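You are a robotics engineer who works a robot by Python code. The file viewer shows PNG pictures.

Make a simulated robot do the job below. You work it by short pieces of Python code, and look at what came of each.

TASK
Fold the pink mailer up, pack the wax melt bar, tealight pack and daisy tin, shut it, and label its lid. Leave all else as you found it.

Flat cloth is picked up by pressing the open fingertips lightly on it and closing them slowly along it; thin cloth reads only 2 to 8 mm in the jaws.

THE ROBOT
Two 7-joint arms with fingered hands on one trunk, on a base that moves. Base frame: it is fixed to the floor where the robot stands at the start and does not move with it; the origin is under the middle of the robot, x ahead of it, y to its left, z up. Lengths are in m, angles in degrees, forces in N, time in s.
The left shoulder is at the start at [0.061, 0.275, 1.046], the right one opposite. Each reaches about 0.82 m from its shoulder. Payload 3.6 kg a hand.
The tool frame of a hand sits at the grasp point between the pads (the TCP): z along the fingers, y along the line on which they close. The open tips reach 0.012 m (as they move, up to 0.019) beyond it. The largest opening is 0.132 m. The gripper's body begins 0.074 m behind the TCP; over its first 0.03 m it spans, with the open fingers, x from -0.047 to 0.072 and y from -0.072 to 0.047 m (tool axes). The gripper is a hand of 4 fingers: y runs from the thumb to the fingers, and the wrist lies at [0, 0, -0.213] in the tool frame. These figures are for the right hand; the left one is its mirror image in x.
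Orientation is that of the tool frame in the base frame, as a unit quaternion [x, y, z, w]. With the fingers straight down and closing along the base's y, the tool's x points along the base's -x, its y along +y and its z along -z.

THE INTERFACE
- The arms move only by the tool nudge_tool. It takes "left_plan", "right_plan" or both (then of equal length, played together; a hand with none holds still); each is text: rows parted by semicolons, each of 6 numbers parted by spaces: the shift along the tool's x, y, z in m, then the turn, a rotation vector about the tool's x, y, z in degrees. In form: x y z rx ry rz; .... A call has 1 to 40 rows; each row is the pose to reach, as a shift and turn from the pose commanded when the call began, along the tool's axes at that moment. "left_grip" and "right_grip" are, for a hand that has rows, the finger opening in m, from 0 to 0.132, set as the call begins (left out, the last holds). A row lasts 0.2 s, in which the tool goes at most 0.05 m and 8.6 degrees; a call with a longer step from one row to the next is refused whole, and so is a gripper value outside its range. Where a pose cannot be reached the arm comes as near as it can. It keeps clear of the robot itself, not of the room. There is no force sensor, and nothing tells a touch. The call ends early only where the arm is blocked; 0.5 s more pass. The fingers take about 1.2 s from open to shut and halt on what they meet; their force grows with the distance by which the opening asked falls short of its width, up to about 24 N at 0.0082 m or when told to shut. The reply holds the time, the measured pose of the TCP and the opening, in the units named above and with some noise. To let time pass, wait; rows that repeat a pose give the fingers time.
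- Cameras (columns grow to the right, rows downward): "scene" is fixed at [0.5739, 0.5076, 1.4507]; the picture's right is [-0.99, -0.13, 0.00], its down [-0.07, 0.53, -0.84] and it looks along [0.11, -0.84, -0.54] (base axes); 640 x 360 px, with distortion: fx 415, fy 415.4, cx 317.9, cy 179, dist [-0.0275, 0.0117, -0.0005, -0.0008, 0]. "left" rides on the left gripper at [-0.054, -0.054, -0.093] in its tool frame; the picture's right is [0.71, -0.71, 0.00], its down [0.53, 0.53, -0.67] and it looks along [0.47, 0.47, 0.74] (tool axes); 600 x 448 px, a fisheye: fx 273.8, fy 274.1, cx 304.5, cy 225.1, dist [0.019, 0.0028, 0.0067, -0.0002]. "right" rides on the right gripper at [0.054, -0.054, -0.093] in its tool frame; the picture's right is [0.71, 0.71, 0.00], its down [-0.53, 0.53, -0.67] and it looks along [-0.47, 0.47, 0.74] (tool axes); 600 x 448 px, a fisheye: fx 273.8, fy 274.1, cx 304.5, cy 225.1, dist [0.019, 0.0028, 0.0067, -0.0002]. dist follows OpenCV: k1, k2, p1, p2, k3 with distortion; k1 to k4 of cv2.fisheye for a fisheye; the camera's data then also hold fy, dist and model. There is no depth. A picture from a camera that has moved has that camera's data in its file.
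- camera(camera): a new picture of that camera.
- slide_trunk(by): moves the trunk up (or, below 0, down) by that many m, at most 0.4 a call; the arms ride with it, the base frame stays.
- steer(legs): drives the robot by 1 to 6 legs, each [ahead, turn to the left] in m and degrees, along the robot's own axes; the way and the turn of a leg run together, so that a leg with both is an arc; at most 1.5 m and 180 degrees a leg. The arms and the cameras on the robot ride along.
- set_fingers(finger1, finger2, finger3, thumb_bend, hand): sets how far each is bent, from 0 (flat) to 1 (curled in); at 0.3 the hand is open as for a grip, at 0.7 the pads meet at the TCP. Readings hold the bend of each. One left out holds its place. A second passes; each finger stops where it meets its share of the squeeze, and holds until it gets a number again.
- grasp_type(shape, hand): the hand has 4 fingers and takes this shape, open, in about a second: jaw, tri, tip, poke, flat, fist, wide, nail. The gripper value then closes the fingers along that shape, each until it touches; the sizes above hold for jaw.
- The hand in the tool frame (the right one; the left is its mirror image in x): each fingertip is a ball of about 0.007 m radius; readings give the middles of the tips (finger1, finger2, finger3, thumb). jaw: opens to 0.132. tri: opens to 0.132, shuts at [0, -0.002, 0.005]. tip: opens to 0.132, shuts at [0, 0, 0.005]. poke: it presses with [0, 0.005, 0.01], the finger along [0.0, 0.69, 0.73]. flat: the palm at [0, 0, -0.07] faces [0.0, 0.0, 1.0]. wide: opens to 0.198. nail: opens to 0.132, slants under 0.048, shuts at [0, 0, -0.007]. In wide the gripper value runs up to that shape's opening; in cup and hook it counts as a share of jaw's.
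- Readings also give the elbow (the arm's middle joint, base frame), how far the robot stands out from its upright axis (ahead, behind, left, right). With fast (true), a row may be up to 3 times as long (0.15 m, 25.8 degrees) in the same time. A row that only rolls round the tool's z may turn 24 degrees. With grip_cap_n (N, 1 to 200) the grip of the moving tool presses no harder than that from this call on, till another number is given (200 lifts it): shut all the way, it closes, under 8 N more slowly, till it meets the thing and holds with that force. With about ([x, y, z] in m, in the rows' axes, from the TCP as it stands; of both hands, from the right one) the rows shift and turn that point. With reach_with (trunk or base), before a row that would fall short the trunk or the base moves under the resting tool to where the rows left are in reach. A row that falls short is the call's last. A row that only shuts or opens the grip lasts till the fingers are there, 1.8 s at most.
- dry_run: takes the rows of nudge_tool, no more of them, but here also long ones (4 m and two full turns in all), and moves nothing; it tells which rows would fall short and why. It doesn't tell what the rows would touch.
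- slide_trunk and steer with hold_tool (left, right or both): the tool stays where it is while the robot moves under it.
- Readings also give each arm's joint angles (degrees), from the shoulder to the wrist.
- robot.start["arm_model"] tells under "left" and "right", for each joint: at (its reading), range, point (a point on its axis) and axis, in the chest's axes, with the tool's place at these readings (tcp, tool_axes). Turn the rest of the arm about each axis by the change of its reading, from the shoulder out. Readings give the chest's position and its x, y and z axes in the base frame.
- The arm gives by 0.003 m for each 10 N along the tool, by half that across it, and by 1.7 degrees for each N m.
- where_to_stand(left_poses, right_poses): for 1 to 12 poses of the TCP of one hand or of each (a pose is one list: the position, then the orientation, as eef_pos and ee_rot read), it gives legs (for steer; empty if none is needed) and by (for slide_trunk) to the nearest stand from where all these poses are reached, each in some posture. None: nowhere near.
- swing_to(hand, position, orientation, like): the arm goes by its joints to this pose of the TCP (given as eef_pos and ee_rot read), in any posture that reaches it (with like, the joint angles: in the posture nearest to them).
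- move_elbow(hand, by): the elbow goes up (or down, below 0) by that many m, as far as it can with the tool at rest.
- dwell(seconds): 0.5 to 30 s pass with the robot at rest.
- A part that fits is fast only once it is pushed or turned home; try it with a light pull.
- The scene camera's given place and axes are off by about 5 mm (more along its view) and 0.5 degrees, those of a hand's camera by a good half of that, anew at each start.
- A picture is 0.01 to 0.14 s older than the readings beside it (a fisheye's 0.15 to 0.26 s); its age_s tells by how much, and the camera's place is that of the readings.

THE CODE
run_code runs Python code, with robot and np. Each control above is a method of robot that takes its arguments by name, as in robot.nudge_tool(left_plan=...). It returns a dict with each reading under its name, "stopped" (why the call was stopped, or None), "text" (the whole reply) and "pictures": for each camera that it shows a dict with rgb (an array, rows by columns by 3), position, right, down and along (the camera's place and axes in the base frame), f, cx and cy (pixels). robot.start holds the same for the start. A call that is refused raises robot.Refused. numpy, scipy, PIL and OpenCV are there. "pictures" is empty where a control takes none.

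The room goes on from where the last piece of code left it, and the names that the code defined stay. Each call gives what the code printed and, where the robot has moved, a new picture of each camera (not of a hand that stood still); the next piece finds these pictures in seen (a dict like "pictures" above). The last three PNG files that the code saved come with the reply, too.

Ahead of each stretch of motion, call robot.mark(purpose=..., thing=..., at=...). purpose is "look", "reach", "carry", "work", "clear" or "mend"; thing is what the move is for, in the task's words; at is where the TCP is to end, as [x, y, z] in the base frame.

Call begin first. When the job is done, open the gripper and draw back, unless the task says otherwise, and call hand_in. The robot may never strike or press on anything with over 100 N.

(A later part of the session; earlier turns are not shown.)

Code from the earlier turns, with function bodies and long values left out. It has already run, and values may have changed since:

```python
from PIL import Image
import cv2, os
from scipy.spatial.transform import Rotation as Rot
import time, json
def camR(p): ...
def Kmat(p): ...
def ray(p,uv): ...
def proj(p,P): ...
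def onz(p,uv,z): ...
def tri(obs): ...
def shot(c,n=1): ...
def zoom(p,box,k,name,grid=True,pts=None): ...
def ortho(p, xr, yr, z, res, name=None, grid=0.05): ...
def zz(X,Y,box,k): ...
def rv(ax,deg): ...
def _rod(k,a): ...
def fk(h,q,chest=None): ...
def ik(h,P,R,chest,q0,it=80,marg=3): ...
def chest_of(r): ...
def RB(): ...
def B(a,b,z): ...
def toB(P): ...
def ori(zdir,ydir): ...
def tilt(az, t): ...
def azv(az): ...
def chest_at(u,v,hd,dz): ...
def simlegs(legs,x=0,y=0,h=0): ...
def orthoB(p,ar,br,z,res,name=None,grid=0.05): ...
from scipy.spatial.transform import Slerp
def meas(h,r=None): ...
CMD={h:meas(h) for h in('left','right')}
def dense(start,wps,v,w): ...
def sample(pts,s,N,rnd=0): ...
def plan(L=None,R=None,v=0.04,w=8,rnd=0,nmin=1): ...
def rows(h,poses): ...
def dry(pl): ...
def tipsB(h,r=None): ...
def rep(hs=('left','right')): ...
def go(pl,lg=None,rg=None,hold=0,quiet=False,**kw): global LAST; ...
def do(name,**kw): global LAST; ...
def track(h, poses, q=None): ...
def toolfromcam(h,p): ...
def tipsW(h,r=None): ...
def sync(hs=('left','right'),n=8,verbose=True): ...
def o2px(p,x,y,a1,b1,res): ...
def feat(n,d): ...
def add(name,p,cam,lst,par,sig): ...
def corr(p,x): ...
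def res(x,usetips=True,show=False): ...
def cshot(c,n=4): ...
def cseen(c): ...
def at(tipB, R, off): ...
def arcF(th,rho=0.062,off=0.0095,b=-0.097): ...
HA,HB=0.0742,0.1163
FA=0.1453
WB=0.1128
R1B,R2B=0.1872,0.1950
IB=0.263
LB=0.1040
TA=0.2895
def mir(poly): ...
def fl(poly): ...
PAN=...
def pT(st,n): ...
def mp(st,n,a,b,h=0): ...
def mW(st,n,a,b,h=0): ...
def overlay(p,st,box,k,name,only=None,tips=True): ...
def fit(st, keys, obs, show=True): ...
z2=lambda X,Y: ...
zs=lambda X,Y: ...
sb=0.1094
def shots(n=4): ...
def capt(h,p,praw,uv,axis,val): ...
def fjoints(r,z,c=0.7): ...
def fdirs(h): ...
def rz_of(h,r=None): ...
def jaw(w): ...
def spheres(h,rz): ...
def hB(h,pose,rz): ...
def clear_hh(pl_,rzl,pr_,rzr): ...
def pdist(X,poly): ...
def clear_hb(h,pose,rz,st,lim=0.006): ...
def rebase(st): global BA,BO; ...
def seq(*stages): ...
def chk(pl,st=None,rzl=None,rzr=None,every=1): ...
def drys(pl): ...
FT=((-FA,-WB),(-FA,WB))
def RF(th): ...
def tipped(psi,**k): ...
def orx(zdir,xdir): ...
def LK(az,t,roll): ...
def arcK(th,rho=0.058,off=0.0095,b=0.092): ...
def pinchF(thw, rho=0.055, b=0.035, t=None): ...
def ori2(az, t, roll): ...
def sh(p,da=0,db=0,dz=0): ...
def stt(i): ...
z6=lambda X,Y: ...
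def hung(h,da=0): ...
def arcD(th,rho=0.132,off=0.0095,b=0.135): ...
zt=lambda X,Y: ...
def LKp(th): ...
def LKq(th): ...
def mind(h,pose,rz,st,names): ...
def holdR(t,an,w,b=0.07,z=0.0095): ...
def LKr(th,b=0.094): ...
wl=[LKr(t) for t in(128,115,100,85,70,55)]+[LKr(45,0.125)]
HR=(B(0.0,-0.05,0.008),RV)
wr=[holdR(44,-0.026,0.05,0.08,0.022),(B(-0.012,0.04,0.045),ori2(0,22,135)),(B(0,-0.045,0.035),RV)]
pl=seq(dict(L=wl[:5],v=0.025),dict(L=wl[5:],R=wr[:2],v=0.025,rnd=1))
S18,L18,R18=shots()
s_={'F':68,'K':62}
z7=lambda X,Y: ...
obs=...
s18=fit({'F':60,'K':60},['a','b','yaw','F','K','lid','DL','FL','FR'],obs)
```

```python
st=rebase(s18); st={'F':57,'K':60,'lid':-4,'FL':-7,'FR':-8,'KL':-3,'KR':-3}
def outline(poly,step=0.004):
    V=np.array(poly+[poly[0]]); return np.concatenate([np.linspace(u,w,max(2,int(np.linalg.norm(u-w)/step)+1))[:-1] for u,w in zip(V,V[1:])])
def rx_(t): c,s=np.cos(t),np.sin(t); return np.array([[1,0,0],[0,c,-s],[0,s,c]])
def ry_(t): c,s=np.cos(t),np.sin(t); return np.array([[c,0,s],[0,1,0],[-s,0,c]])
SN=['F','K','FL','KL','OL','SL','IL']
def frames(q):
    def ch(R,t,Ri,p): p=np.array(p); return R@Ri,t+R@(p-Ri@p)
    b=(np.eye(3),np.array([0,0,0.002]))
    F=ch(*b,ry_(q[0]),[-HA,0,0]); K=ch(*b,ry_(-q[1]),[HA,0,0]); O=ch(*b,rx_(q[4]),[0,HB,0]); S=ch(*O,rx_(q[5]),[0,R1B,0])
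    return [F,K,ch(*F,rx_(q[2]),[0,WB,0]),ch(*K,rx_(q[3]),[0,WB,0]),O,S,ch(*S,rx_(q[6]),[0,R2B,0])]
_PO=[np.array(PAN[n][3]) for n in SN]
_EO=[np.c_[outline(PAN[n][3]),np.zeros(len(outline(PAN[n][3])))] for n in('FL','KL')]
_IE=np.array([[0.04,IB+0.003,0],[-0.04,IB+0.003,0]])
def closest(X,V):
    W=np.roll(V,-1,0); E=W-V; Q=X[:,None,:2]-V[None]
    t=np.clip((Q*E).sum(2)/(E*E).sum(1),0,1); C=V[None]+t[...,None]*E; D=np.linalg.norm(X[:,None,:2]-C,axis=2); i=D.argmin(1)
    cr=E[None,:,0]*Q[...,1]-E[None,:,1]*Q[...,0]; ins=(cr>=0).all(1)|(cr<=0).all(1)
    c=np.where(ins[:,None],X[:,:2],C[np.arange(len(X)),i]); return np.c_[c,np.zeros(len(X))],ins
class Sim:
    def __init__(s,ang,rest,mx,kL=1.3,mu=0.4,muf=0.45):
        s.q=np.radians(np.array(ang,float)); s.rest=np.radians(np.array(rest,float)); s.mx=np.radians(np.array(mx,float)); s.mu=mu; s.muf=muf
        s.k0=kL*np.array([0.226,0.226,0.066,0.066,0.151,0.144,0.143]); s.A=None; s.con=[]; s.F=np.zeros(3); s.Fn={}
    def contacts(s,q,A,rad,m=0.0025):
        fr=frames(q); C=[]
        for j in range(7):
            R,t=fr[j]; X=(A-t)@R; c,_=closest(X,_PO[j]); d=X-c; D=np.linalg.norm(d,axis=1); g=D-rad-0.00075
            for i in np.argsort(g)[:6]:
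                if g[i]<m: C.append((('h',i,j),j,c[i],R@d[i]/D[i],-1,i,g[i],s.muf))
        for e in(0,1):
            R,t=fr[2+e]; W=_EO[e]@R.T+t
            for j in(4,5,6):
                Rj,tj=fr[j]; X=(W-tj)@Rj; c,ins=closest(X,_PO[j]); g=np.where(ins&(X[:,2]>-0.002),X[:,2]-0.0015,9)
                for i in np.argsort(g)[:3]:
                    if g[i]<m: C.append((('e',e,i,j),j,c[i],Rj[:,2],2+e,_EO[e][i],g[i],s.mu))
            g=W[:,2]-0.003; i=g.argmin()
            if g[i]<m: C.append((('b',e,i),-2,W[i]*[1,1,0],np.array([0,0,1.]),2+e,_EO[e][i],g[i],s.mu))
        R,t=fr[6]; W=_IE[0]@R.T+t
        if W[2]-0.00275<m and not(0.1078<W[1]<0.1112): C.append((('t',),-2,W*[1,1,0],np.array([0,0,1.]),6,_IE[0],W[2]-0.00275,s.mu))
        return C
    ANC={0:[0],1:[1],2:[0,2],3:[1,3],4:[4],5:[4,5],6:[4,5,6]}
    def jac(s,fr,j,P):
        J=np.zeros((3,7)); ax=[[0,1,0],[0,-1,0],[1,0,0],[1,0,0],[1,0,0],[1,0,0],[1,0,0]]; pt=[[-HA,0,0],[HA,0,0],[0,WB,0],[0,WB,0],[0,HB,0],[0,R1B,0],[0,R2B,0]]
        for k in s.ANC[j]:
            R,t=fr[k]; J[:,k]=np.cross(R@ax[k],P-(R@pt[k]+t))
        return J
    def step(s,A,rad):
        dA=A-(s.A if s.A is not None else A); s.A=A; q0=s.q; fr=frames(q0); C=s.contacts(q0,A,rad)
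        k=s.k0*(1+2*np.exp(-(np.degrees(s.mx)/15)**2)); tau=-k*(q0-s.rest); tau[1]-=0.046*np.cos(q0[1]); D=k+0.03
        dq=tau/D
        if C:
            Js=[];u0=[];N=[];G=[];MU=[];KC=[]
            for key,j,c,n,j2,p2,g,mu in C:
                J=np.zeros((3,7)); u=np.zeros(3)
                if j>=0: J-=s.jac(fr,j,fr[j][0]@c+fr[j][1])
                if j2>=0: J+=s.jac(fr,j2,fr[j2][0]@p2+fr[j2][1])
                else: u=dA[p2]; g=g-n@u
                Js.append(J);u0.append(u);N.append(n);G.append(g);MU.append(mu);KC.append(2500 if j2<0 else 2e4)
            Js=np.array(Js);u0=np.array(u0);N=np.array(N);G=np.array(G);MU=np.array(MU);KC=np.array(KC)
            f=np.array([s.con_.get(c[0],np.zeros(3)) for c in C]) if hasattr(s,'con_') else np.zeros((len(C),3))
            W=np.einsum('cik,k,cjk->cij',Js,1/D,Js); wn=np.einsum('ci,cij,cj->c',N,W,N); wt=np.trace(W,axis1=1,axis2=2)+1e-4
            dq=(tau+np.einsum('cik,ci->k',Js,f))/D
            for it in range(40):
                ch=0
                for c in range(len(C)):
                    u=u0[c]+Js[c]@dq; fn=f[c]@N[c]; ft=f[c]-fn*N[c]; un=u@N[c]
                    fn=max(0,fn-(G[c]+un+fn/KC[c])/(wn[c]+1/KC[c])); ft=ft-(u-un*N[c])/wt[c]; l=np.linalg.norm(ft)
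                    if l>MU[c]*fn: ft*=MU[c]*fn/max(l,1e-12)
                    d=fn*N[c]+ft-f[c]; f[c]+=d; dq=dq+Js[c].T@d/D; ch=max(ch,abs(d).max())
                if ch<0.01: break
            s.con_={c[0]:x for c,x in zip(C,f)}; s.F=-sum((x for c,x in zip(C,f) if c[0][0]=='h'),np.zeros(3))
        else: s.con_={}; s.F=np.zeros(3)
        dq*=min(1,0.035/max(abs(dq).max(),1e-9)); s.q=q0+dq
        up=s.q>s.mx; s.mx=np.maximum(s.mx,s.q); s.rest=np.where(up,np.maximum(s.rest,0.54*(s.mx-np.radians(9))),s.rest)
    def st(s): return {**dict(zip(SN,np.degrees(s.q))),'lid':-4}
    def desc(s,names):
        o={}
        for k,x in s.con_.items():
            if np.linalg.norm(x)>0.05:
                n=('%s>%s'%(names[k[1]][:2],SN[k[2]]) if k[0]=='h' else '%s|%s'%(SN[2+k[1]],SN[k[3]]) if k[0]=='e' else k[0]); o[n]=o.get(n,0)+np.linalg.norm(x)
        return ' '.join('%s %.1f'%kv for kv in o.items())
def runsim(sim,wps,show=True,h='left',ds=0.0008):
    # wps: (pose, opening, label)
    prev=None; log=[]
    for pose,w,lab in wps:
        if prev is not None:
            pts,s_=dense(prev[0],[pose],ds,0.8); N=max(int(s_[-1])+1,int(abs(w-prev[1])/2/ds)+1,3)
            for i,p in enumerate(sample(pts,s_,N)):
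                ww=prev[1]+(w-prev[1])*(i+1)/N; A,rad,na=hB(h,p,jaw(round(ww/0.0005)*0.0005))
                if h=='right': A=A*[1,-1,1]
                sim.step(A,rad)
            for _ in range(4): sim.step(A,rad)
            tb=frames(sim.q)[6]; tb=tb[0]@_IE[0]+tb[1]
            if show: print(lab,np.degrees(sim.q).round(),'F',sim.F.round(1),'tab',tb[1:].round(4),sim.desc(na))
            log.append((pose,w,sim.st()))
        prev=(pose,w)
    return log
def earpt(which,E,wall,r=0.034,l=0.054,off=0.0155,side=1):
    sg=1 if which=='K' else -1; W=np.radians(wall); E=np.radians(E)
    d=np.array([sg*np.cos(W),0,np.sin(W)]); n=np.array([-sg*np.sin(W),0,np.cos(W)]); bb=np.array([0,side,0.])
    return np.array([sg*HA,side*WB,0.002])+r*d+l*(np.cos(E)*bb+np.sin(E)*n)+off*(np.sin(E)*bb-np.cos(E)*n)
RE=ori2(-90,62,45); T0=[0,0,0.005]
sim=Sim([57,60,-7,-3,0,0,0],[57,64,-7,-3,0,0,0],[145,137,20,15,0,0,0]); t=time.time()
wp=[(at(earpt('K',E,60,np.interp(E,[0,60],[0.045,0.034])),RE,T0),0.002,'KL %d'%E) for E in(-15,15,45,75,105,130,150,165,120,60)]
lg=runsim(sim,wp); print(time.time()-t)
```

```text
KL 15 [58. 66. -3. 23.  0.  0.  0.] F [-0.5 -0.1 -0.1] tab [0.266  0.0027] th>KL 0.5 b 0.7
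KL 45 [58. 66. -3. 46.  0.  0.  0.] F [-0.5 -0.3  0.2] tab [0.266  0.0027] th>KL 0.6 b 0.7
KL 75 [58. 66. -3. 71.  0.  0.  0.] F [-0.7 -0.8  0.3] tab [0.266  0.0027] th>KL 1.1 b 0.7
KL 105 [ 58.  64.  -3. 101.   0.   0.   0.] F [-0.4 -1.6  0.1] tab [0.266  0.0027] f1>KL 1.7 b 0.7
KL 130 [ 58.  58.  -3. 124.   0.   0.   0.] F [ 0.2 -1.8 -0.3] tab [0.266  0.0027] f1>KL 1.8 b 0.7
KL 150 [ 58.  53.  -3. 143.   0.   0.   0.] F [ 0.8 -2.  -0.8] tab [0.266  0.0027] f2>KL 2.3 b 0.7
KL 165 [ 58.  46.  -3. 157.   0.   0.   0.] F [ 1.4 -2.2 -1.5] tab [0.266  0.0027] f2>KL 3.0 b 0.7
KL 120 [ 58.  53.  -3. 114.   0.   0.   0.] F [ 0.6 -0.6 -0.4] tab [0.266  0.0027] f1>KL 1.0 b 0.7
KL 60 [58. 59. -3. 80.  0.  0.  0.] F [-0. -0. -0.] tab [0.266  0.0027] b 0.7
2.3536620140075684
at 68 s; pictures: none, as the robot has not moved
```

```python
_EO=[e[e[:,1]>WB+0.004] if True else e for e in _EO]
_EO=[e[~((abs(e[:,0])<0.085)&(e[:,1]<WB+0.03))] for e in _EO]
def lowp(b,z,t,w,a=0.0,az=-90,side=1):
    r=(w/2+0.007)/2
    if side==1: return at((a,b,z),ori2(az,t,az+135),[r,r,0.005])
    return at((a,-b,z),ori2(-az,t,-(az+135)),[-r,r,0.005])
def newsim(kL=1.3,mu=0.4,muf=0.45,F=57,K=64,E=72): return Sim([F,K-4,E,E,0,0,0],[F,K,E,E,0,0,0],[145,137,143,143,0,0,0],kL,mu,muf)
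def roll_wp(w=0.08,zl=0.052,bl=0.1255):
    P=[(0.25,-0.01,72),(0.248,0.02,72),(0.229,0.056,72),(0.196,0.097,72),(0.165,0.114,74),(0.14,0.118,76),(0.128,0.10,76),(bl,0.075,76),(bl,zl,72),(bl,zl,55),(bl,zl,40),(bl,zl,25),(bl,zl,12),(bl,zl-0.008,3),(bl,zl-0.018,0)]
    wp=[(lowp(b,z,t,w),w,'%.3f %.3f %d'%(b,z,t)) for b,z,t in P]
    for ww in(0.06,0.04,0.025,0.015): wp.append((lowp(bl,zl-0.022,0,ww),ww,'close %.3f'%ww))
    return wp
t=time.time(); lg=runsim(newsim(),roll_wp()); print(time.time()-t)
```

```text
0.248 0.020 72 [57. 59. 72. 72.  8.  3.  3.] F [-0.   0.   0.6] tab [0.2627 0.0324] f3>IL 0.4 f2>IL 0.1
0.229 0.056 72 [57. 59. 72. 72. 27.  3.  2.] F [-0.  -0.2  0.5] tab [0.246  0.0765] f3>IL 0.3 f2>IL 0.2
0.196 0.097 72 [57. 59. 72. 72. 51.  4.  4.] F [-0.  -0.5  0.7] tab [0.2028 0.1238] f3>IL 0.5 f2>IL 0.3
0.165 0.114 74 [57. 59. 74. 75. 66.  6.  5.] F [-0.  -0.9  0.7] tab [0.1637 0.1434] f3>IL 0.7 f2>IL 0.4 KL|OL 0.1
0.140 0.118 76 [56. 58. 81. 81. 78.  7.  6.] F [ 0.  -1.3  0.6] tab [0.1318 0.15  ] f3>IL 0.9 f2>IL 0.5 FL|OL 0.2 KL|OL 0.2
0.128 0.100 76 [56. 58. 85. 86. 85.  6.  4.] F [ 0.  -1.8 -1.1] tab [0.115  0.1511] f3>IL 1.2 f2>IL 0.9 FL|OL 0.3 KL|OL 0.3
0.126 0.075 76 [56. 58. 88. 88. 90. -6. -7.] F [  0.   -3.5 -19.3] tab [0.1333 0.1498] f1>IL 12.8 th>IL 11.9 FL|OL 0.4 KL|OL 0.4
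0.126 0.052 72 [ 56.  59.  98.  98. 100. -26. -26.] F [  0.   -4.9 -10.3] tab [0.1538 0.1318] th>IL 6.5 f1>IL 5.9 FL|OL 0.6 KL|OL 0.4 KL|SL 0.2
0.126 0.052 55 [ 56.  58.  87.  87.  88. -14. -13.] F [ 0.  -5.5 -3. ] tab [0.1559 0.1423] f2>OL 2.5 f3>OL 2.6 th>IL 2.1 f1>IL 2.4 FL|OL 0.3 KL|OL 0.3
0.126 0.052 40 [56. 58. 87. 87. 89. -6. -6.] F [  0.   -3.7 -12.5] tab [0.1357 0.1497] f3>OL 0.8 f2>OL 0.8 pa>IL 10.0 f1>IL 2.7 th>IL 2.6 FL|OL 0.3 KL|OL 0.3
0.126 0.052 25 [56. 58. 86. 87. 87.  4.  6.] F [  0.   -5.6 -28.8] tab [0.1116 0.1511] f3>OL 4.5 f2>OL 3.0 pa>IL 30.3 FL|OL 0.3 KL|OL 0.3
0.126 0.052 12 [56. 58. 87. 87. 87.  2. 30.] F [ 0.  -4.8 -7.1] tab [0.0856 0.1423] f3>OL 4.4 f2>OL 3.6 th>IL 4.4 f1>IL 0.3 pa>IL 6.6 FL|IL 0.3 KL|OL 0.1 KL|IL 0.2
0.126 0.044 3 [57. 61. 87. 85. 84. -3. 58.] F [  0.  -15.6 -24.3] tab [0.0711 0.1269] f2>KL 0.4 f3>OL 15.4 f2>OL 15.7 f1>IL 9.5 th>IL 9.8 pa>IL 6.8 FL|IL 0.6
0.126 0.034 0 [58. 61. 88. 86. 83.  2. 66.] F [  0.  -19.8 -26.5] tab [0.0634 0.1144] f3>OL 14.2 f2>OL 15.6 f3>SL 5.1 f2>SL 8.2 f1>IL 29.2 th>IL 21.8 f3>IL 5.8 f2>IL 4.2 FL|IL 0.5 KL|IL 0.4
close 0.060 [59. 62. 88. 85. 82.  5. 69.] F [ -0.1 -19.2 -16.7] tab [0.0629 0.1101] f2>KL 0.3 f3>OL 14.8 f2>OL 14.7 f2>SL 2.1 f3>SL 2.2 f1>IL 31.4 th>IL 30.8 f2>IL 2.6 f3>IL 2.5 FL|IL 1.7 KL|IL 0.7
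close 0.040 [59. 61. 85. 84. 80. -1. 74.] F [  0.2 -25.5  -5.9] tab [0.0664 0.1111] f2>OL 21.9 f3>OL 21.9 f3>SL 3.6 f2>SL 2.0 th>IL 32.4 f1>IL 33.1 f3>IL 0.8 f2>IL 0.2 FL|IL 1.8 KL|IL 0.4
close 0.025 [60. 60. 83. 83. 79. -3. 76.] F [ -0.1 -28.4  -1.7] tab [0.0697 0.1129] f3>OL 25.3 f2>OL 25.4 f2>SL 0.9 f3>SL 1.5 th>IL 32.1 f1>IL 33.6 pa>IL 0.7 FL|IL 1.5 KL|IL 0.4
close 0.015 [60. 60. 82. 82. 78. -6. 77.] F [  0.1 -32.1  -1.7] tab [0.0723 0.115 ] f2>OL 28.8 f3>OL 28.8 f3>SL 1.0 f2>SL 1.0 th>IL 33.6 f1>IL 34.1 FL|IL 1.1 KL|OL 0.2
7.811438083648682
at 68 s; pictures: none, as the robot has not moved
```

```python
import inspect
S,L,R=shots()
```

```text
at 68 s; pictures: none, as the robot has not moved
```

```python
print(PAN)
Image.fromarray(cv2.resize(S['rgb'],None,fx=2,fy=2,interpolation=cv2.INTER_CUBIC)).save('s.png')
Image.fromarray(cv2.resize(L['rgb'],None,fx=2,fy=2,interpolation=cv2.INTER_CUBIC)).save('l.png')
Image.fromarray(cv2.resize(R['rgb'],None,fx=2,fy=2,interpolation=cv2.INTER_CUBIC)).save('r.png')
```

```text
{'base': (None, None, None, [(0.0742, 0.1163), (0.0742, -0.1163), (-0.0742, -0.1163), (-0.0742, 0.1163)]), 'F': ('base', (-0.0742, 0), (0, 1), [(-0.0742, 0.1128), (-0.1453, 0.1128), (-0.1453, -0.1128), (-0.0742, -0.1128)]), 'K': ('base', (0.0742, 0), (0, -1), [(0.0742, 0.1128), (0.1453, 0.1128), (0.1453, -0.1128), (0.0742, -0.1128)]), 'FL': ('F', (0, 0.1128), (1, 0), [(-0.0775, 0.1128), (-0.0775, 0.179), (-0.081, 0.1829), (-0.1278, 0.1829), (-0.1407, 0.158), (-0.1435, 0.1128)]), 'FR': ('F', (0, -0.1128), (-1, 0), [(-0.0775, -0.1128), (-0.0775, -0.179), (-0.081, -0.1829), (-0.1278, -0.1829), (-0.1407, -0.158), (-0.1435, -0.1128)]), 'KL': ('K', (0, 0.1128), (1, 0), [(0.0775, 0.1128), (0.0775, 0.179), (0.081, 0.1829), (0.1278, 0.1829), (0.1407, 0.158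), (0.1435, 0.1128)]), 'KR': ('K', (0, -0.1128), (-1, 0), [(0.0775, -0.1128), (0.0775, -0.179), (0.081, -0.1829), (0.1278, -0.1829), (0.1407, -0.158), (0.1435, -0.1128)]), 'lid': ('K', (0.1453, 0), (0, -1), [(0.1453, 0.104), (0.2895, 0.104), (0.2895, -0.104), (0.1453, -0.104)]), 'T': ('lid', (0.2895, 0), (0, -1), [(0.2895, 0.101), (0.343, 0.1), (0.355, 0.088), (0.355, -0.088), (0.343, -0.1), (0.2895, -0.101)]), 'DL': ('lid', (0, 0.104), (1, 0), [(0.148, 0.104), (0.152, 0.121), (0.165, 0.137), (0.185, 0.154), (0.212, 0.167), (0.2613, 0.167), (0.283, 0.104)]), 'DR': ('lid', (0, -0.104), (-1, 0), [(0.148, -0.104), (0.152, -0.121), (0.165, -0.137), (0.185, -0.154), (0.212, -0.167), (0.2613, -0.167), (0.283, -0.104)]), 'OL': ('base', (0, 0.1163), (1, 0), [(0.0755, 0.1163), (0.0755, 0.1872), (-0.0755, 0.1872), (-0.0755, 0.1163)]), 'SL': ('OL', (0, 0.1872), (1, 0), [(0.072, 0.1872), (0.072, 0.195), (-0.072, 0.195), (-0.072, 0.1872)]), 'IL': ('SL', (0, 0.195), (1, 0), [(0.0715, 0.195), (0.0686, 0.263), (-0.0686, 0.263), (-0.0715, 0.195)]), 'OR': ('base', (0, -0.1163), (-1, 0), [(0.0755, -0.1163), (0.0755, -0.1872), (-0.0755, -0.1872), (-0.0755, -0.1163)]), 'SR': ('OR', (0, -0.1872), (-1, 0), [(0.072, -0.1872), (0.072, -0.195), (-0.072, -0.195), (-0.072, -0.1872)]), 'IR': ('SR', (0, -0.195), (-1, 0), [(0.0715, -0.195), (0.0686, -0.263), (-0.0686, -0.263), (-0.0715, -0.195)])}
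at 68 s; pictures: s.png, l.png, r.png
```

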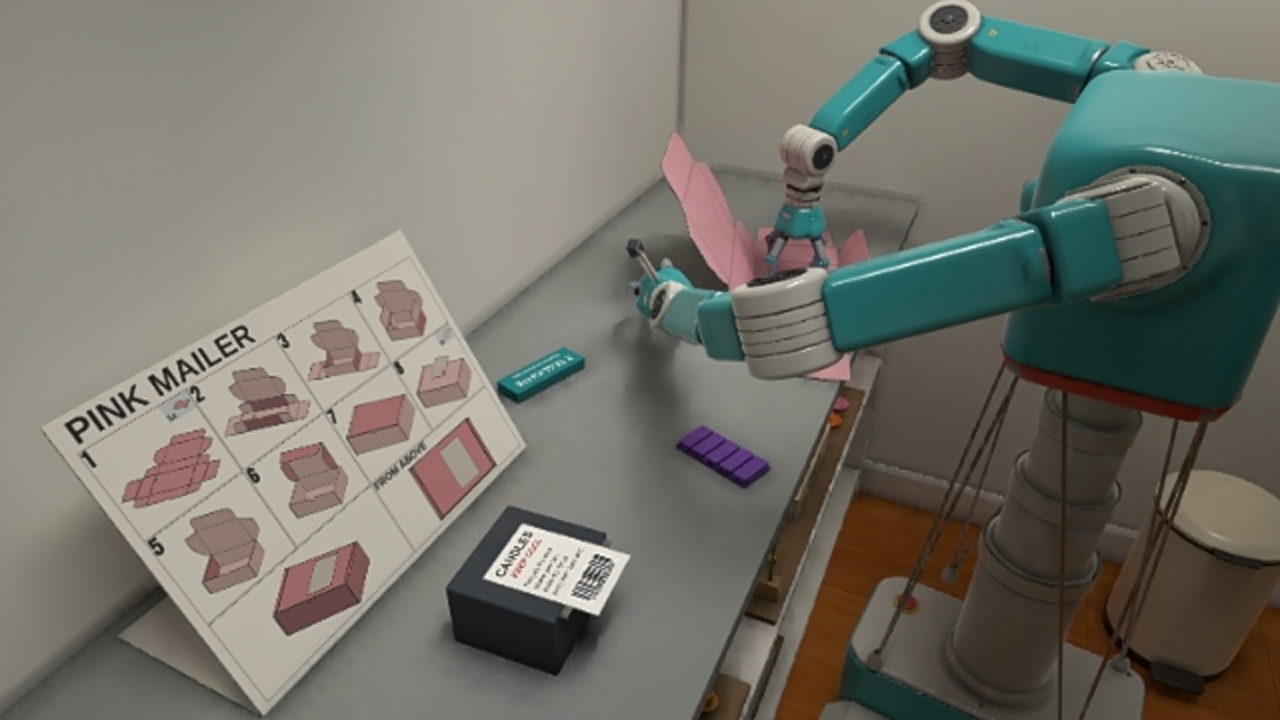

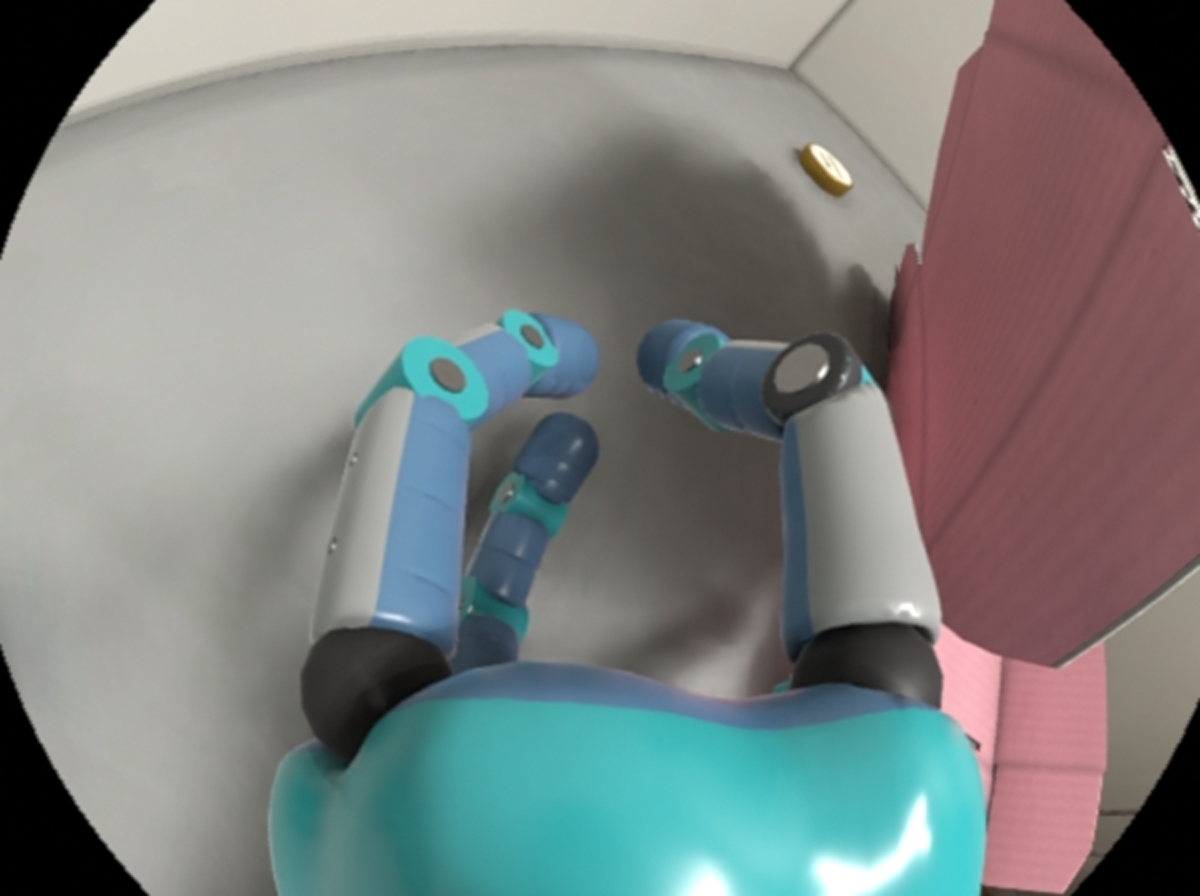

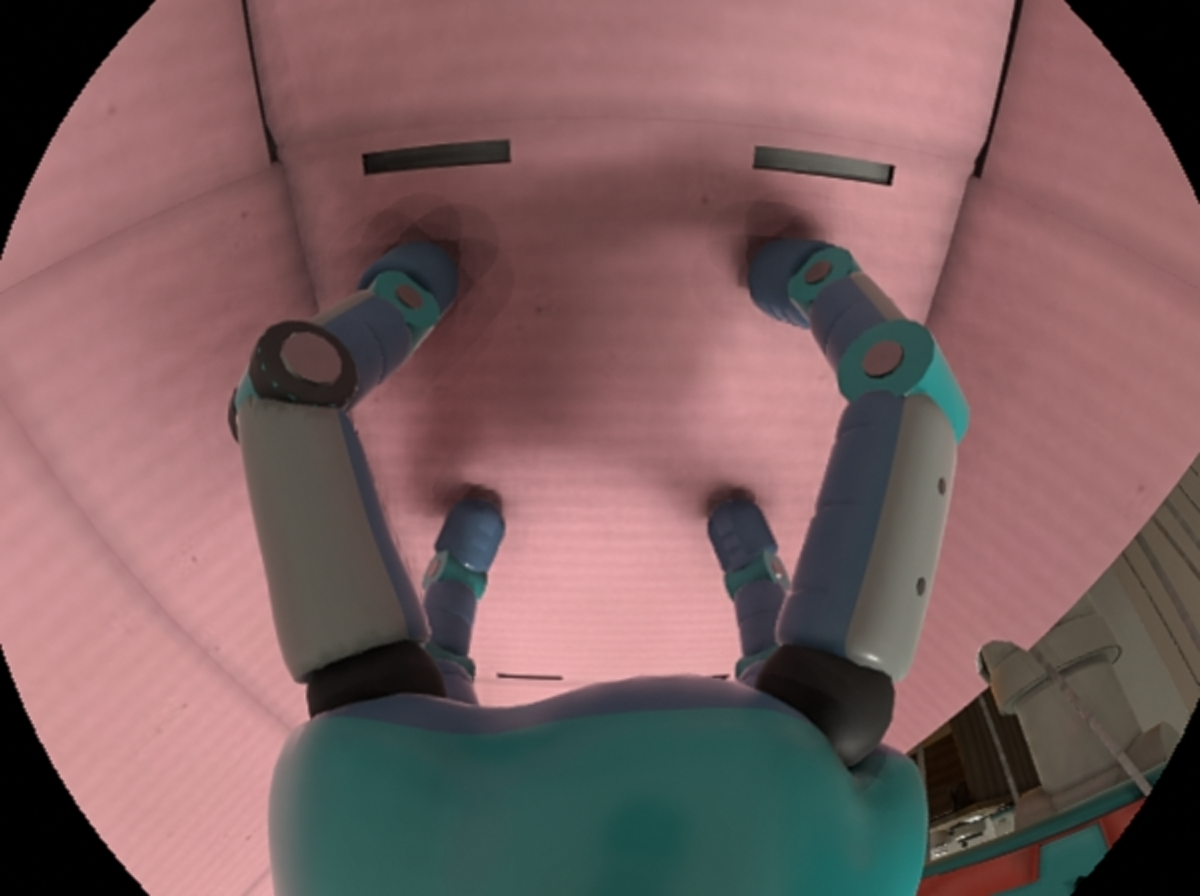

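```python
print(st, toB(CMD['left'][0]).round(4), toB(CMD['right'][0]).round(4))
RE=ori2(-90,62,45); T0=[0,0,0.005]
def earwp(which,wall,Es=(-15,0,20,40,60,80,100,120,135,150),R=None,side=1,l=0.054):
    R=RE if R is None else R
    return [at(earpt(which,E,wall,r=np.interp(E,[0,60],[0.045,0.034]),l=l,side=side),R,T0) for E in Es]
wK=earwp('K',60); wF=earwp('F',57)
for p in wK+wF: print(toB(p[0]).round(3),end=' ')
print()
sim=Sim([57,60,-7,-3,0,0,0],[57,64,-7,-3,0,0,0],[145,137,0,0,0,0,0],1.3,0.4,0.45)
outK=[at(earpt('K',110,60,l=0.06,off=0.02),RE,T0),at((0.02,0.16,0.075),RE,T0),at((-0.06,0.212,0.06),RE,T0),at((-0.115,0.21,0.035),RE,T0)]
W=[(p,0.002,'K%d'%i) for i,p in enumerate(wK)]+[(p,0.002,'o%d'%i) for i,p in enumerate(outK)]+[(p,0.002,'F%d'%i) for i,p in enumerate(wF)]+[(at(earpt('F',110,57,l=0.06,off=0.02),RE,T0),0.002,'x'),(at((-0.03,0.17,0.07),RE,T0),0.002,'x')]
lg_=runsim(sim,W)
for p,w,s in lg_:
    print(clear_hh(p,jaw(0.002),CMD['right'],rz_of('right')),[x for x in clear_hb('left',p,jaw(0.002),s) if x[:2] not in('KL','FL')])
```

```text
{'F': 57, 'K': 60, 'lid': -4, 'FL': -7, 'FR': -8, 'KL': -3, 'KR': -3} [0.2256 0.1371 0.0596] [ 0.0053 -0.0479  0.008 ]
[0.122 0.165 0.029] [0.11  0.171 0.036] [0.091 0.173 0.042] [0.073 0.169 0.048] [0.057 0.158 0.053] [0.047 0.142 0.059] [0.043 0.123 0.062] [0.044 0.104 0.061] [0.049 0.09  0.058] [0.056 0.078 0.054] [-0.123  0.165  0.026] [-0.112  0.171  0.034] [-0.093  0.173  0.041] [-0.076  0.169  0.048] [-0.06   0.158  0.054] [-0.05   0.142  0.06 ] [-0.046  0.123  0.063] [-0.047  0.104  0.063] [-0.052  0.09   0.06 ] [-0.059  0.078  0.055] 
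K1 [58. 69. -3.  9.  0.  0.  0.] F [-0.9 -0.4 -0.7] tab [0.266  0.0027] th>KL 1.3 b 1.5
K2 [58. 66. -3. 27.  0.  0.  0.] F [-0.4 -0.1  0. ] tab [0.266  0.0027] th>KL 0.5 b 1.5
K3 [58. 66. -3. 42.  0.  0.  0.] F [-0.5 -0.2  0.2] tab [0.266  0.0027] th>KL 0.6 b 1.5
K4 [58. 65. -3. 57.  0.  0.  0.] F [-0.4 -0.5  0.2] tab [0.266  0.0027] th>KL 0.7 b 1.5
K5 [58. 65. -3. 76.  0.  0.  0.] F [-0.6 -0.9  0.3] tab [0.266  0.0027] th>KL 1.1 b 1.5
K6 [58. 65. -3. 95.  0.  0.  0.] F [-0.5 -1.5  0.2] tab [0.266  0.0027] f1>KL 1.6 b 1.5
K7 [ 58.  60.  -3. 115.   0.   0.   0.] F [-0.  -1.8 -0.1] tab [0.266  0.0027] f1>KL 1.8 b 1.5
K8 [ 58.  56.  -3. 129.   0.   0.   0.] F [ 0.3 -1.8 -0.3] tab [0.266  0.0027] f1>KL 1.8 b 1.5
K9 [ 58.  54.  -3. 143.   0.   0.   0.] F [ 0.8 -2.  -0.8] tab [0.266  0.0027] f2>KL 2.3 b 1.5
o0 [ 58.  57.  -3. 101.   0.   0.   0.] F [ 0.3 -0.6 -0.3] tab [0.266  0.0027] f1>KL 0.8 b 1.5
o1 [58. 59. -3. 72.  0.  0.  0.] F [-0. -0. -0.] tab [0.266  0.0027] b 1.5
o2 [58. 59. -3. 72.  0.  0.  0.] F [-0. -0. -0.] tab [0.266  0.0027] b 1.5
o3 [58. 59. -3. 72.  0.  0.  0.] F [-0. -0. -0.] tab [0.266  0.0027] b 1.5
F0 [63. 59.  6. 72.  0.  0.  0.] F [ 0.6 -0.5 -0.2] tab [0.266  0.0027] f1>FL 0.8
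F1 [63. 59. 14. 72.  0.  0.  0.] F [ 0.5 -0.   0. ] tab [0.266  0.0027] f1>FL 0.5
F2 [62. 59. 29. 72.  0.  0.  0.] F [ 0.4 -0.1  0.1] tab [0.266  0.0027] f1>FL 0.4
F3 [62. 59. 43. 72.  0.  0.  0.] F [ 0.5 -0.2  0.2] tab [0.266  0.0027] f1>FL 0.6
F4 [62. 59. 58. 72.  0.  0.  0.] F [ 0.5 -0.5  0.3] tab [0.266  0.0027] f1>FL 0.7
F5 [62. 59. 76. 72.  0.  0.  0.] F [ 0.6 -0.9  0.3] tab [0.266  0.0027] f1>FL 1.1
F6 [61. 59. 95. 72.  0.  0.  0.] F [ 0.5 -1.5  0.3] tab [0.266  0.0027] th>FL 1.6
F7 [ 57.  59. 115.  72.   0.   0.   0.] F [ 0.  -1.8 -0.1] tab [0.266  0.0027] th>FL 1.8
F8 [ 54.  59. 129.  72.   0.   0.   0.] F [-0.3 -1.8 -0.4] tab [0.266  0.0027] th>FL 1.8 f3>FL 0.1
F9 [ 51.  59. 144.  72.   0.   0.   0.] F [-0.8 -2.  -0.8] tab [0.266  0.0027] f3>FL 2.3
x [ 54.  59. 101.  72.   0.   0.   0.] F [-0.3 -0.6 -0.3] tab [0.266  0.0027] th>FL 0.7
x [57. 59. 73. 72.  0.  0.  0.] F [-0. -0. -0.] tab [0.266  0.0027] 
(0.1631, 'thd', 'f3p') []
(0.1596, 'thd', 'f3p') []
(0.1518, 'thd', 'f3p') []
(0.1397, 'thd', 'f3p') []
(0.1243, 'thd', 'f3p') []
(0.1059, 'f1d', 'f3p') []
(0.0865, 'f1d', 'f3p') []
(0.0727, 'thd', 'f3p') []
(0.0605, 'thd', 'f3p') []
(0.0989, 'f1d', 'f3p') []
(0.1504, 'f1d', 'f3p') []
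(0.1996, 'f1d', 'f2p') []
(0.2083, 'f1d', 'f2p') []
(0.1668, 'f1d', 'f2m') []
(0.1669, 'f1d', 'f2p') []
(0.1625, 'f1d', 'f2p') []
(0.1536, 'f1d', 'f2p') []
(0.1407, 'f1d', 'f2p') []
(0.1246, 'f1d', 'f2p') []
(0.1061, 'f1d', 'f2p') []
(0.0868, 'f1d', 'f2p') []
(0.0732, 'f1d', 'f2p') []
(0.062, 'f1d', 'f2p') []
(0.0993, 'f1d', 'f2p') []
(0.1582, 'thd', 'f2p') []
at 68 s; pictures: none, as the robot has not moved
```

```python
Rm=Slerp([0,1],Rot.from_matrix([CMD['left'][1],RE]))([0.3,0.75]).as_matrix()
pl=seq(dict(L=[at((0.215,0.18,0.055),Rm[0],T0),at((0.17,0.182,0.04),Rm[1],T0),wK[0]],v=0.016,w=6,rnd=1),dict(L=wK[1:],v=0.011,hold=1))
chk(pl,None,jaw(0.002))
rz0=rz_of('left')
for i,p in enumerate(pl['left'][:12]):
    f=min(1,i/6); rz=[(a[0]+(0.008-a[0])*f,a[1]+(0.005-a[1])*f) for a in rz0]
    print(i,toB(p[0]).round(3),clear_hb('left',p,rz,st))
drys(pl)
```

```text
rows 26 hand-hand (0.0605, 'thd', 'f3p') row 24
left end q [  50.   44.  -63.  103. -116.   25.  -48.] max err 0.0 0.0 elbow v min -0.055 end -0.055
0 [0.222 0.152 0.059] []
1 [0.218 0.167 0.058] []
2 [0.213 0.179 0.056] []
3 [0.203 0.184 0.053] []
4 [0.19  0.186 0.049] []
5 [0.176 0.185 0.044] []
6 [0.162 0.182 0.04 ] []
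7 [0.149 0.177 0.036] []
8 [0.135 0.171 0.033] ['KL-thm 4']
9 [0.122 0.165 0.029] ['KL-f3m 4', 'KL-thm -7']
10 [0.113 0.17  0.034] ['KL-f3m -4', 'KL-thd -8']
11 [0.104 0.172 0.038] ['KL-f1d -1', 'KL-f2d 4', 'KL-f3d -8', 'KL-thd -6']
every row is in reach
at 68 s; pictures: scene
```

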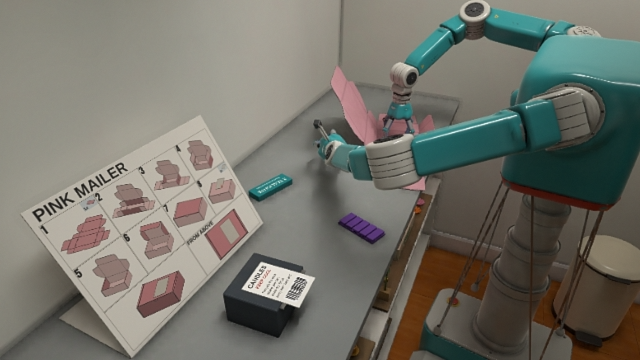

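```python
robot.mark(purpose="work",thing="pink mailer: left back ear",at=[float(x) for x in pl['left'][-1][0]])
r=go(pl,lg=0.002)
S,L,R=shots()
s_={**st,'K':54,'KL':143}
overlay(L,s_,(0,0,600,448),2,'l.png'); overlay(R,s_,(0,0,600,448),2,'r.png'); overlay(S,s_,(300,50,460,200),6,'s.png')
```

```text
t 74.0 stopped None
left B [0.0555 0.0767 0.0549] err mm [-0.7 -1.5  0.9] deg 0.4 w 0.0003 jaw bend [0.7, 0.71, 0.7, 0.7] q [  65.   48.  -83.  104. -136.   12.  -16.] elbow v -0.062 z 1.054
   tips tool [[-0.0064, 0.0, 0.0072], [0.0, 0.005, 0.0053], [0.0056, 0.0005, 0.0051], [-0.0005, -0.0041, 0.0067]]
   tips B [[0.06, 0.0683, 0.0555], [0.0591, 0.0738, 0.0493], [0.0519, 0.0743, 0.0487], [0.053, 0.0693, 0.0546]]
at 74 s; pictures: scene, left, l.png, r.png, s.png
```

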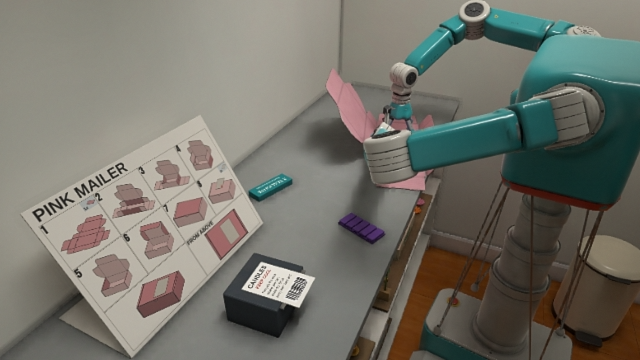

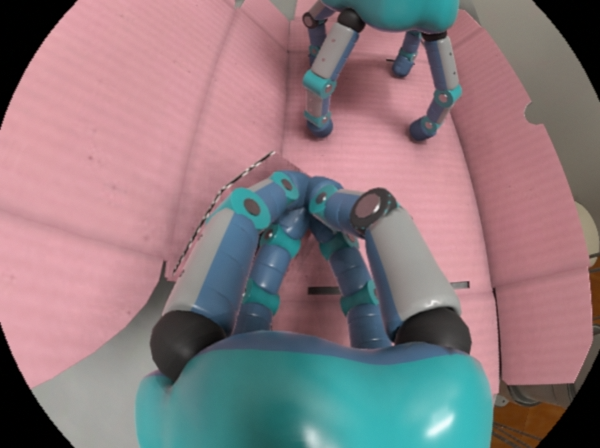

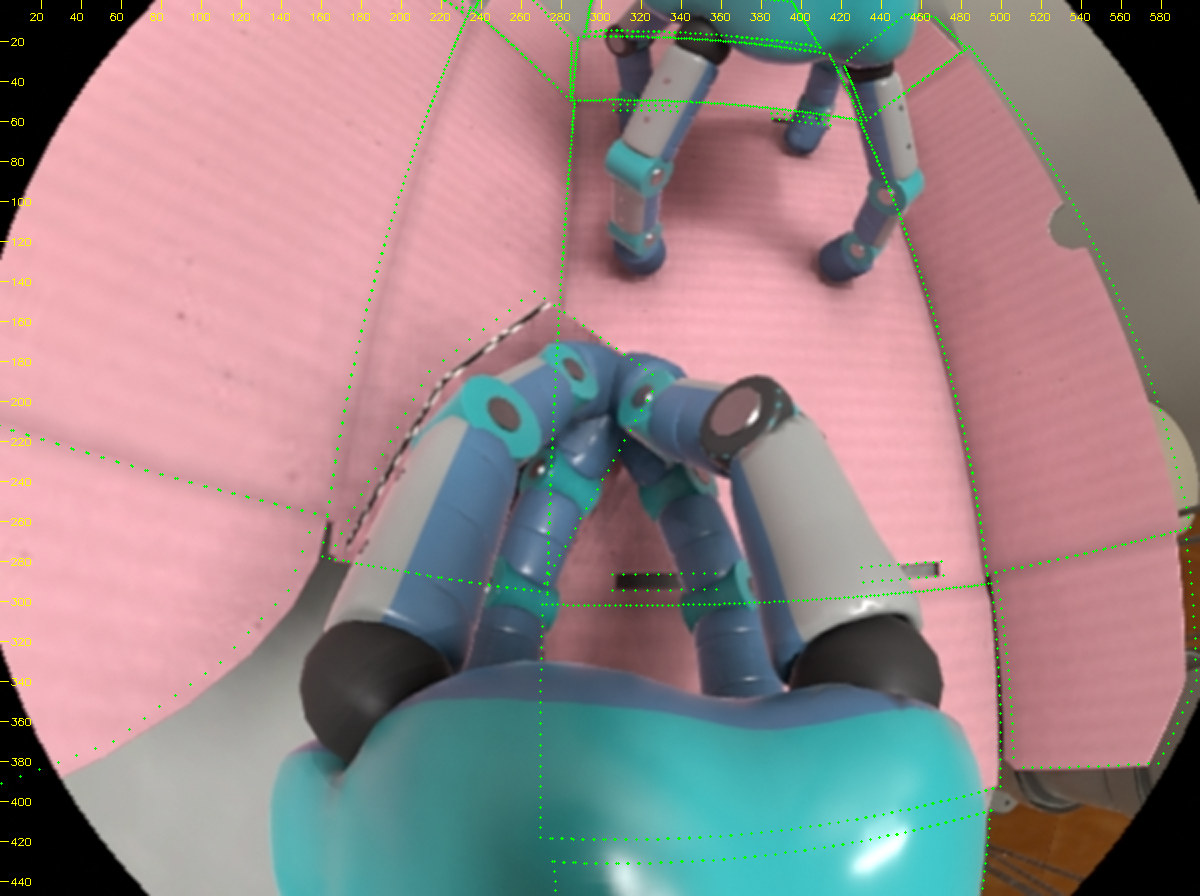

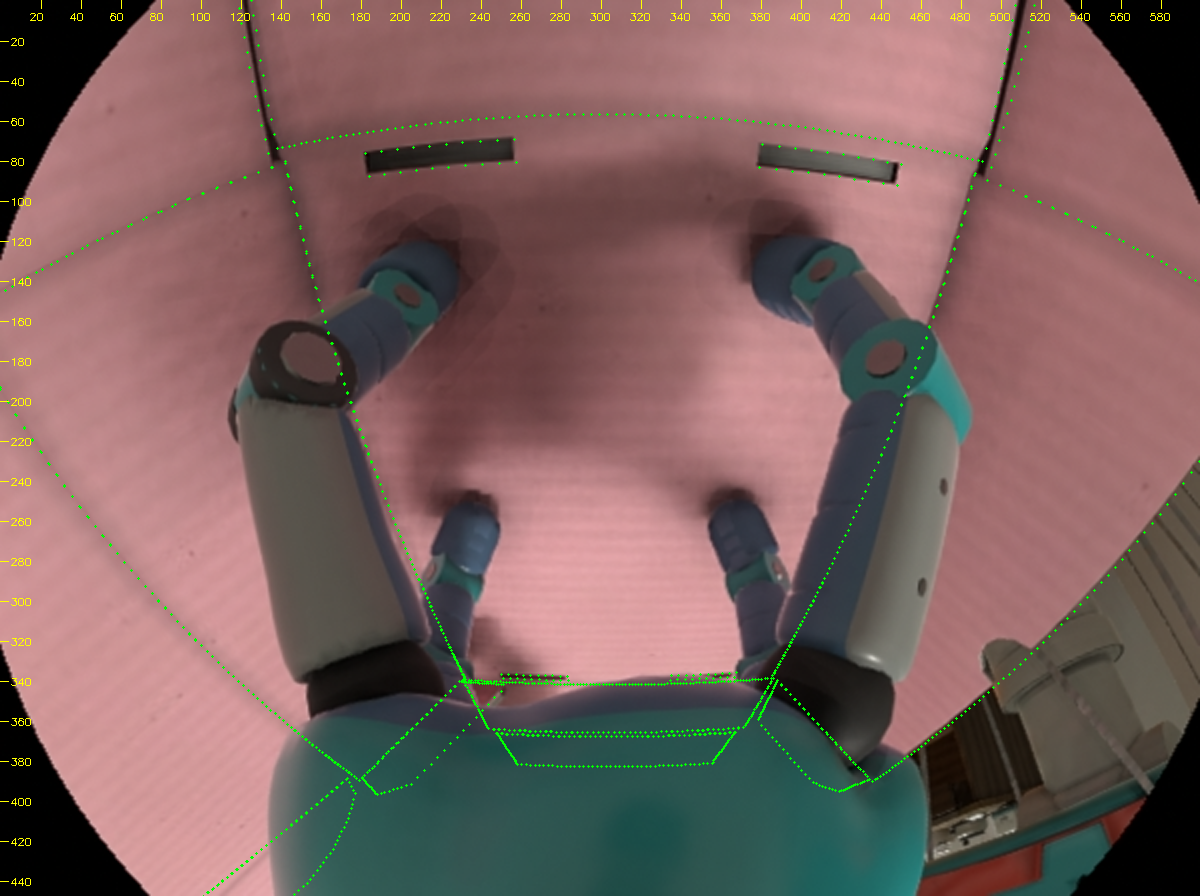

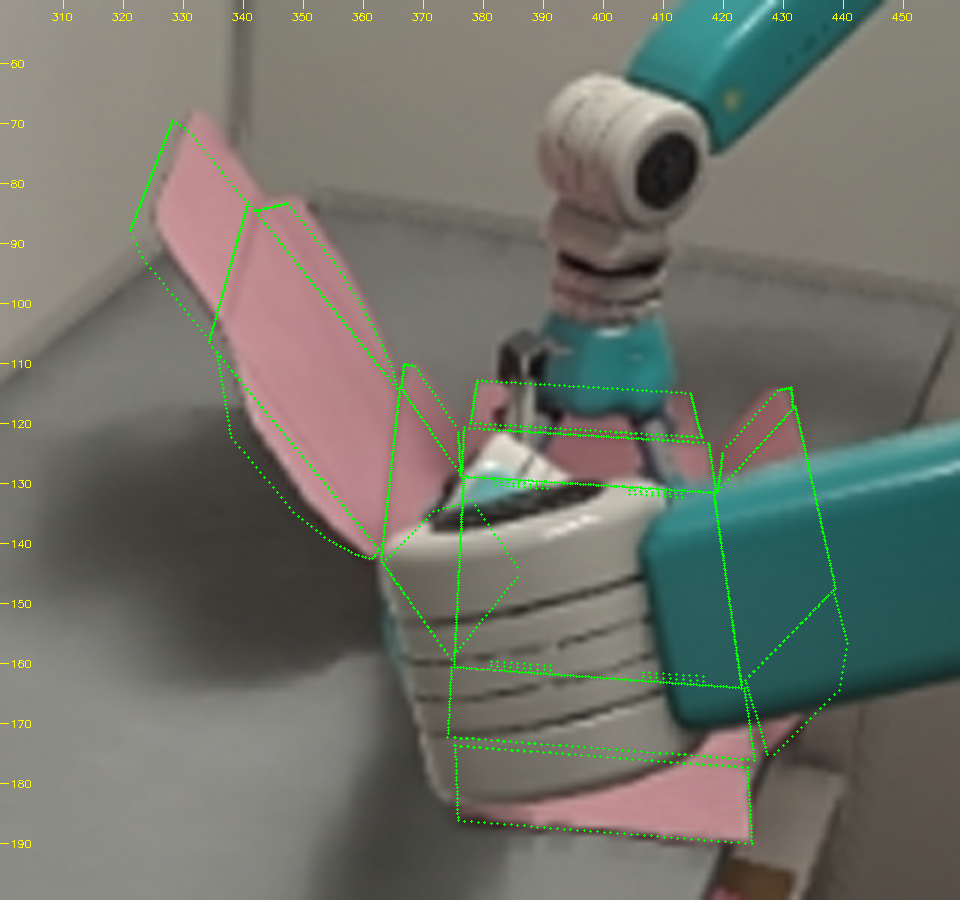

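```python
pl=plan(L=outK,v=0.028,rnd=1)
chk(pl,{**st,'KL':72},jaw(0.002)); drys(pl)
robot.mark(purpose="reach",thing="pink mailer: left front ear",at=[float(x) for x in pl['left'][-1][0]])
r=go(pl)
S,L,R=shots()
s_={**st,'KL':72}
overlay(L,s_,(0,0,600,448),2,'l.png'); overlay(S,s_,(300,50,460,200),6,'s.png')
```

```text
rows 10 hand-hand (0.0817, 'f1d', 'f3p') row 0
left end q [   6.   50.  -46.  141. -145.   38.  -44.] max err 0.0 0.0 elbow v min -0.037 end 0.036
0 [('left', ['KL-f2m -8', 'KL-f3m -5'])]
1 [('left', ['KL-f1m -0', 'KL-f2d -7', 'KL-f3d -1'])]
2 [('left', ['KL-f1d -1', 'KL-f2d -0', 'KL-f3d 6'])]
every row is in reach
t 76.5 stopped None
left B [-0.115   0.2137  0.0368] err mm [ 0.  -0.7 -0.5] deg 0.4 w 0.0003 jaw bend [0.7, 0.71, 0.7, 0.7] q [  12.   54.  -53.  142. -152.   36.  -34.] elbow v 0.044 z 0.929
   tips tool [[-0.0064, 0.0, 0.0072], [0.0, 0.005, 0.0053], [0.0056, 0.0005, 0.0051], [-0.0005, -0.0041, 0.0067]]
   tips B [[-0.1105, 0.2052, 0.0374], [-0.1114, 0.2107, 0.0312], [-0.1186, 0.2112, 0.0306], [-0.1175, 0.2063, 0.0365]]
at 76 s; pictures: scene, left, l.png, s.png
```

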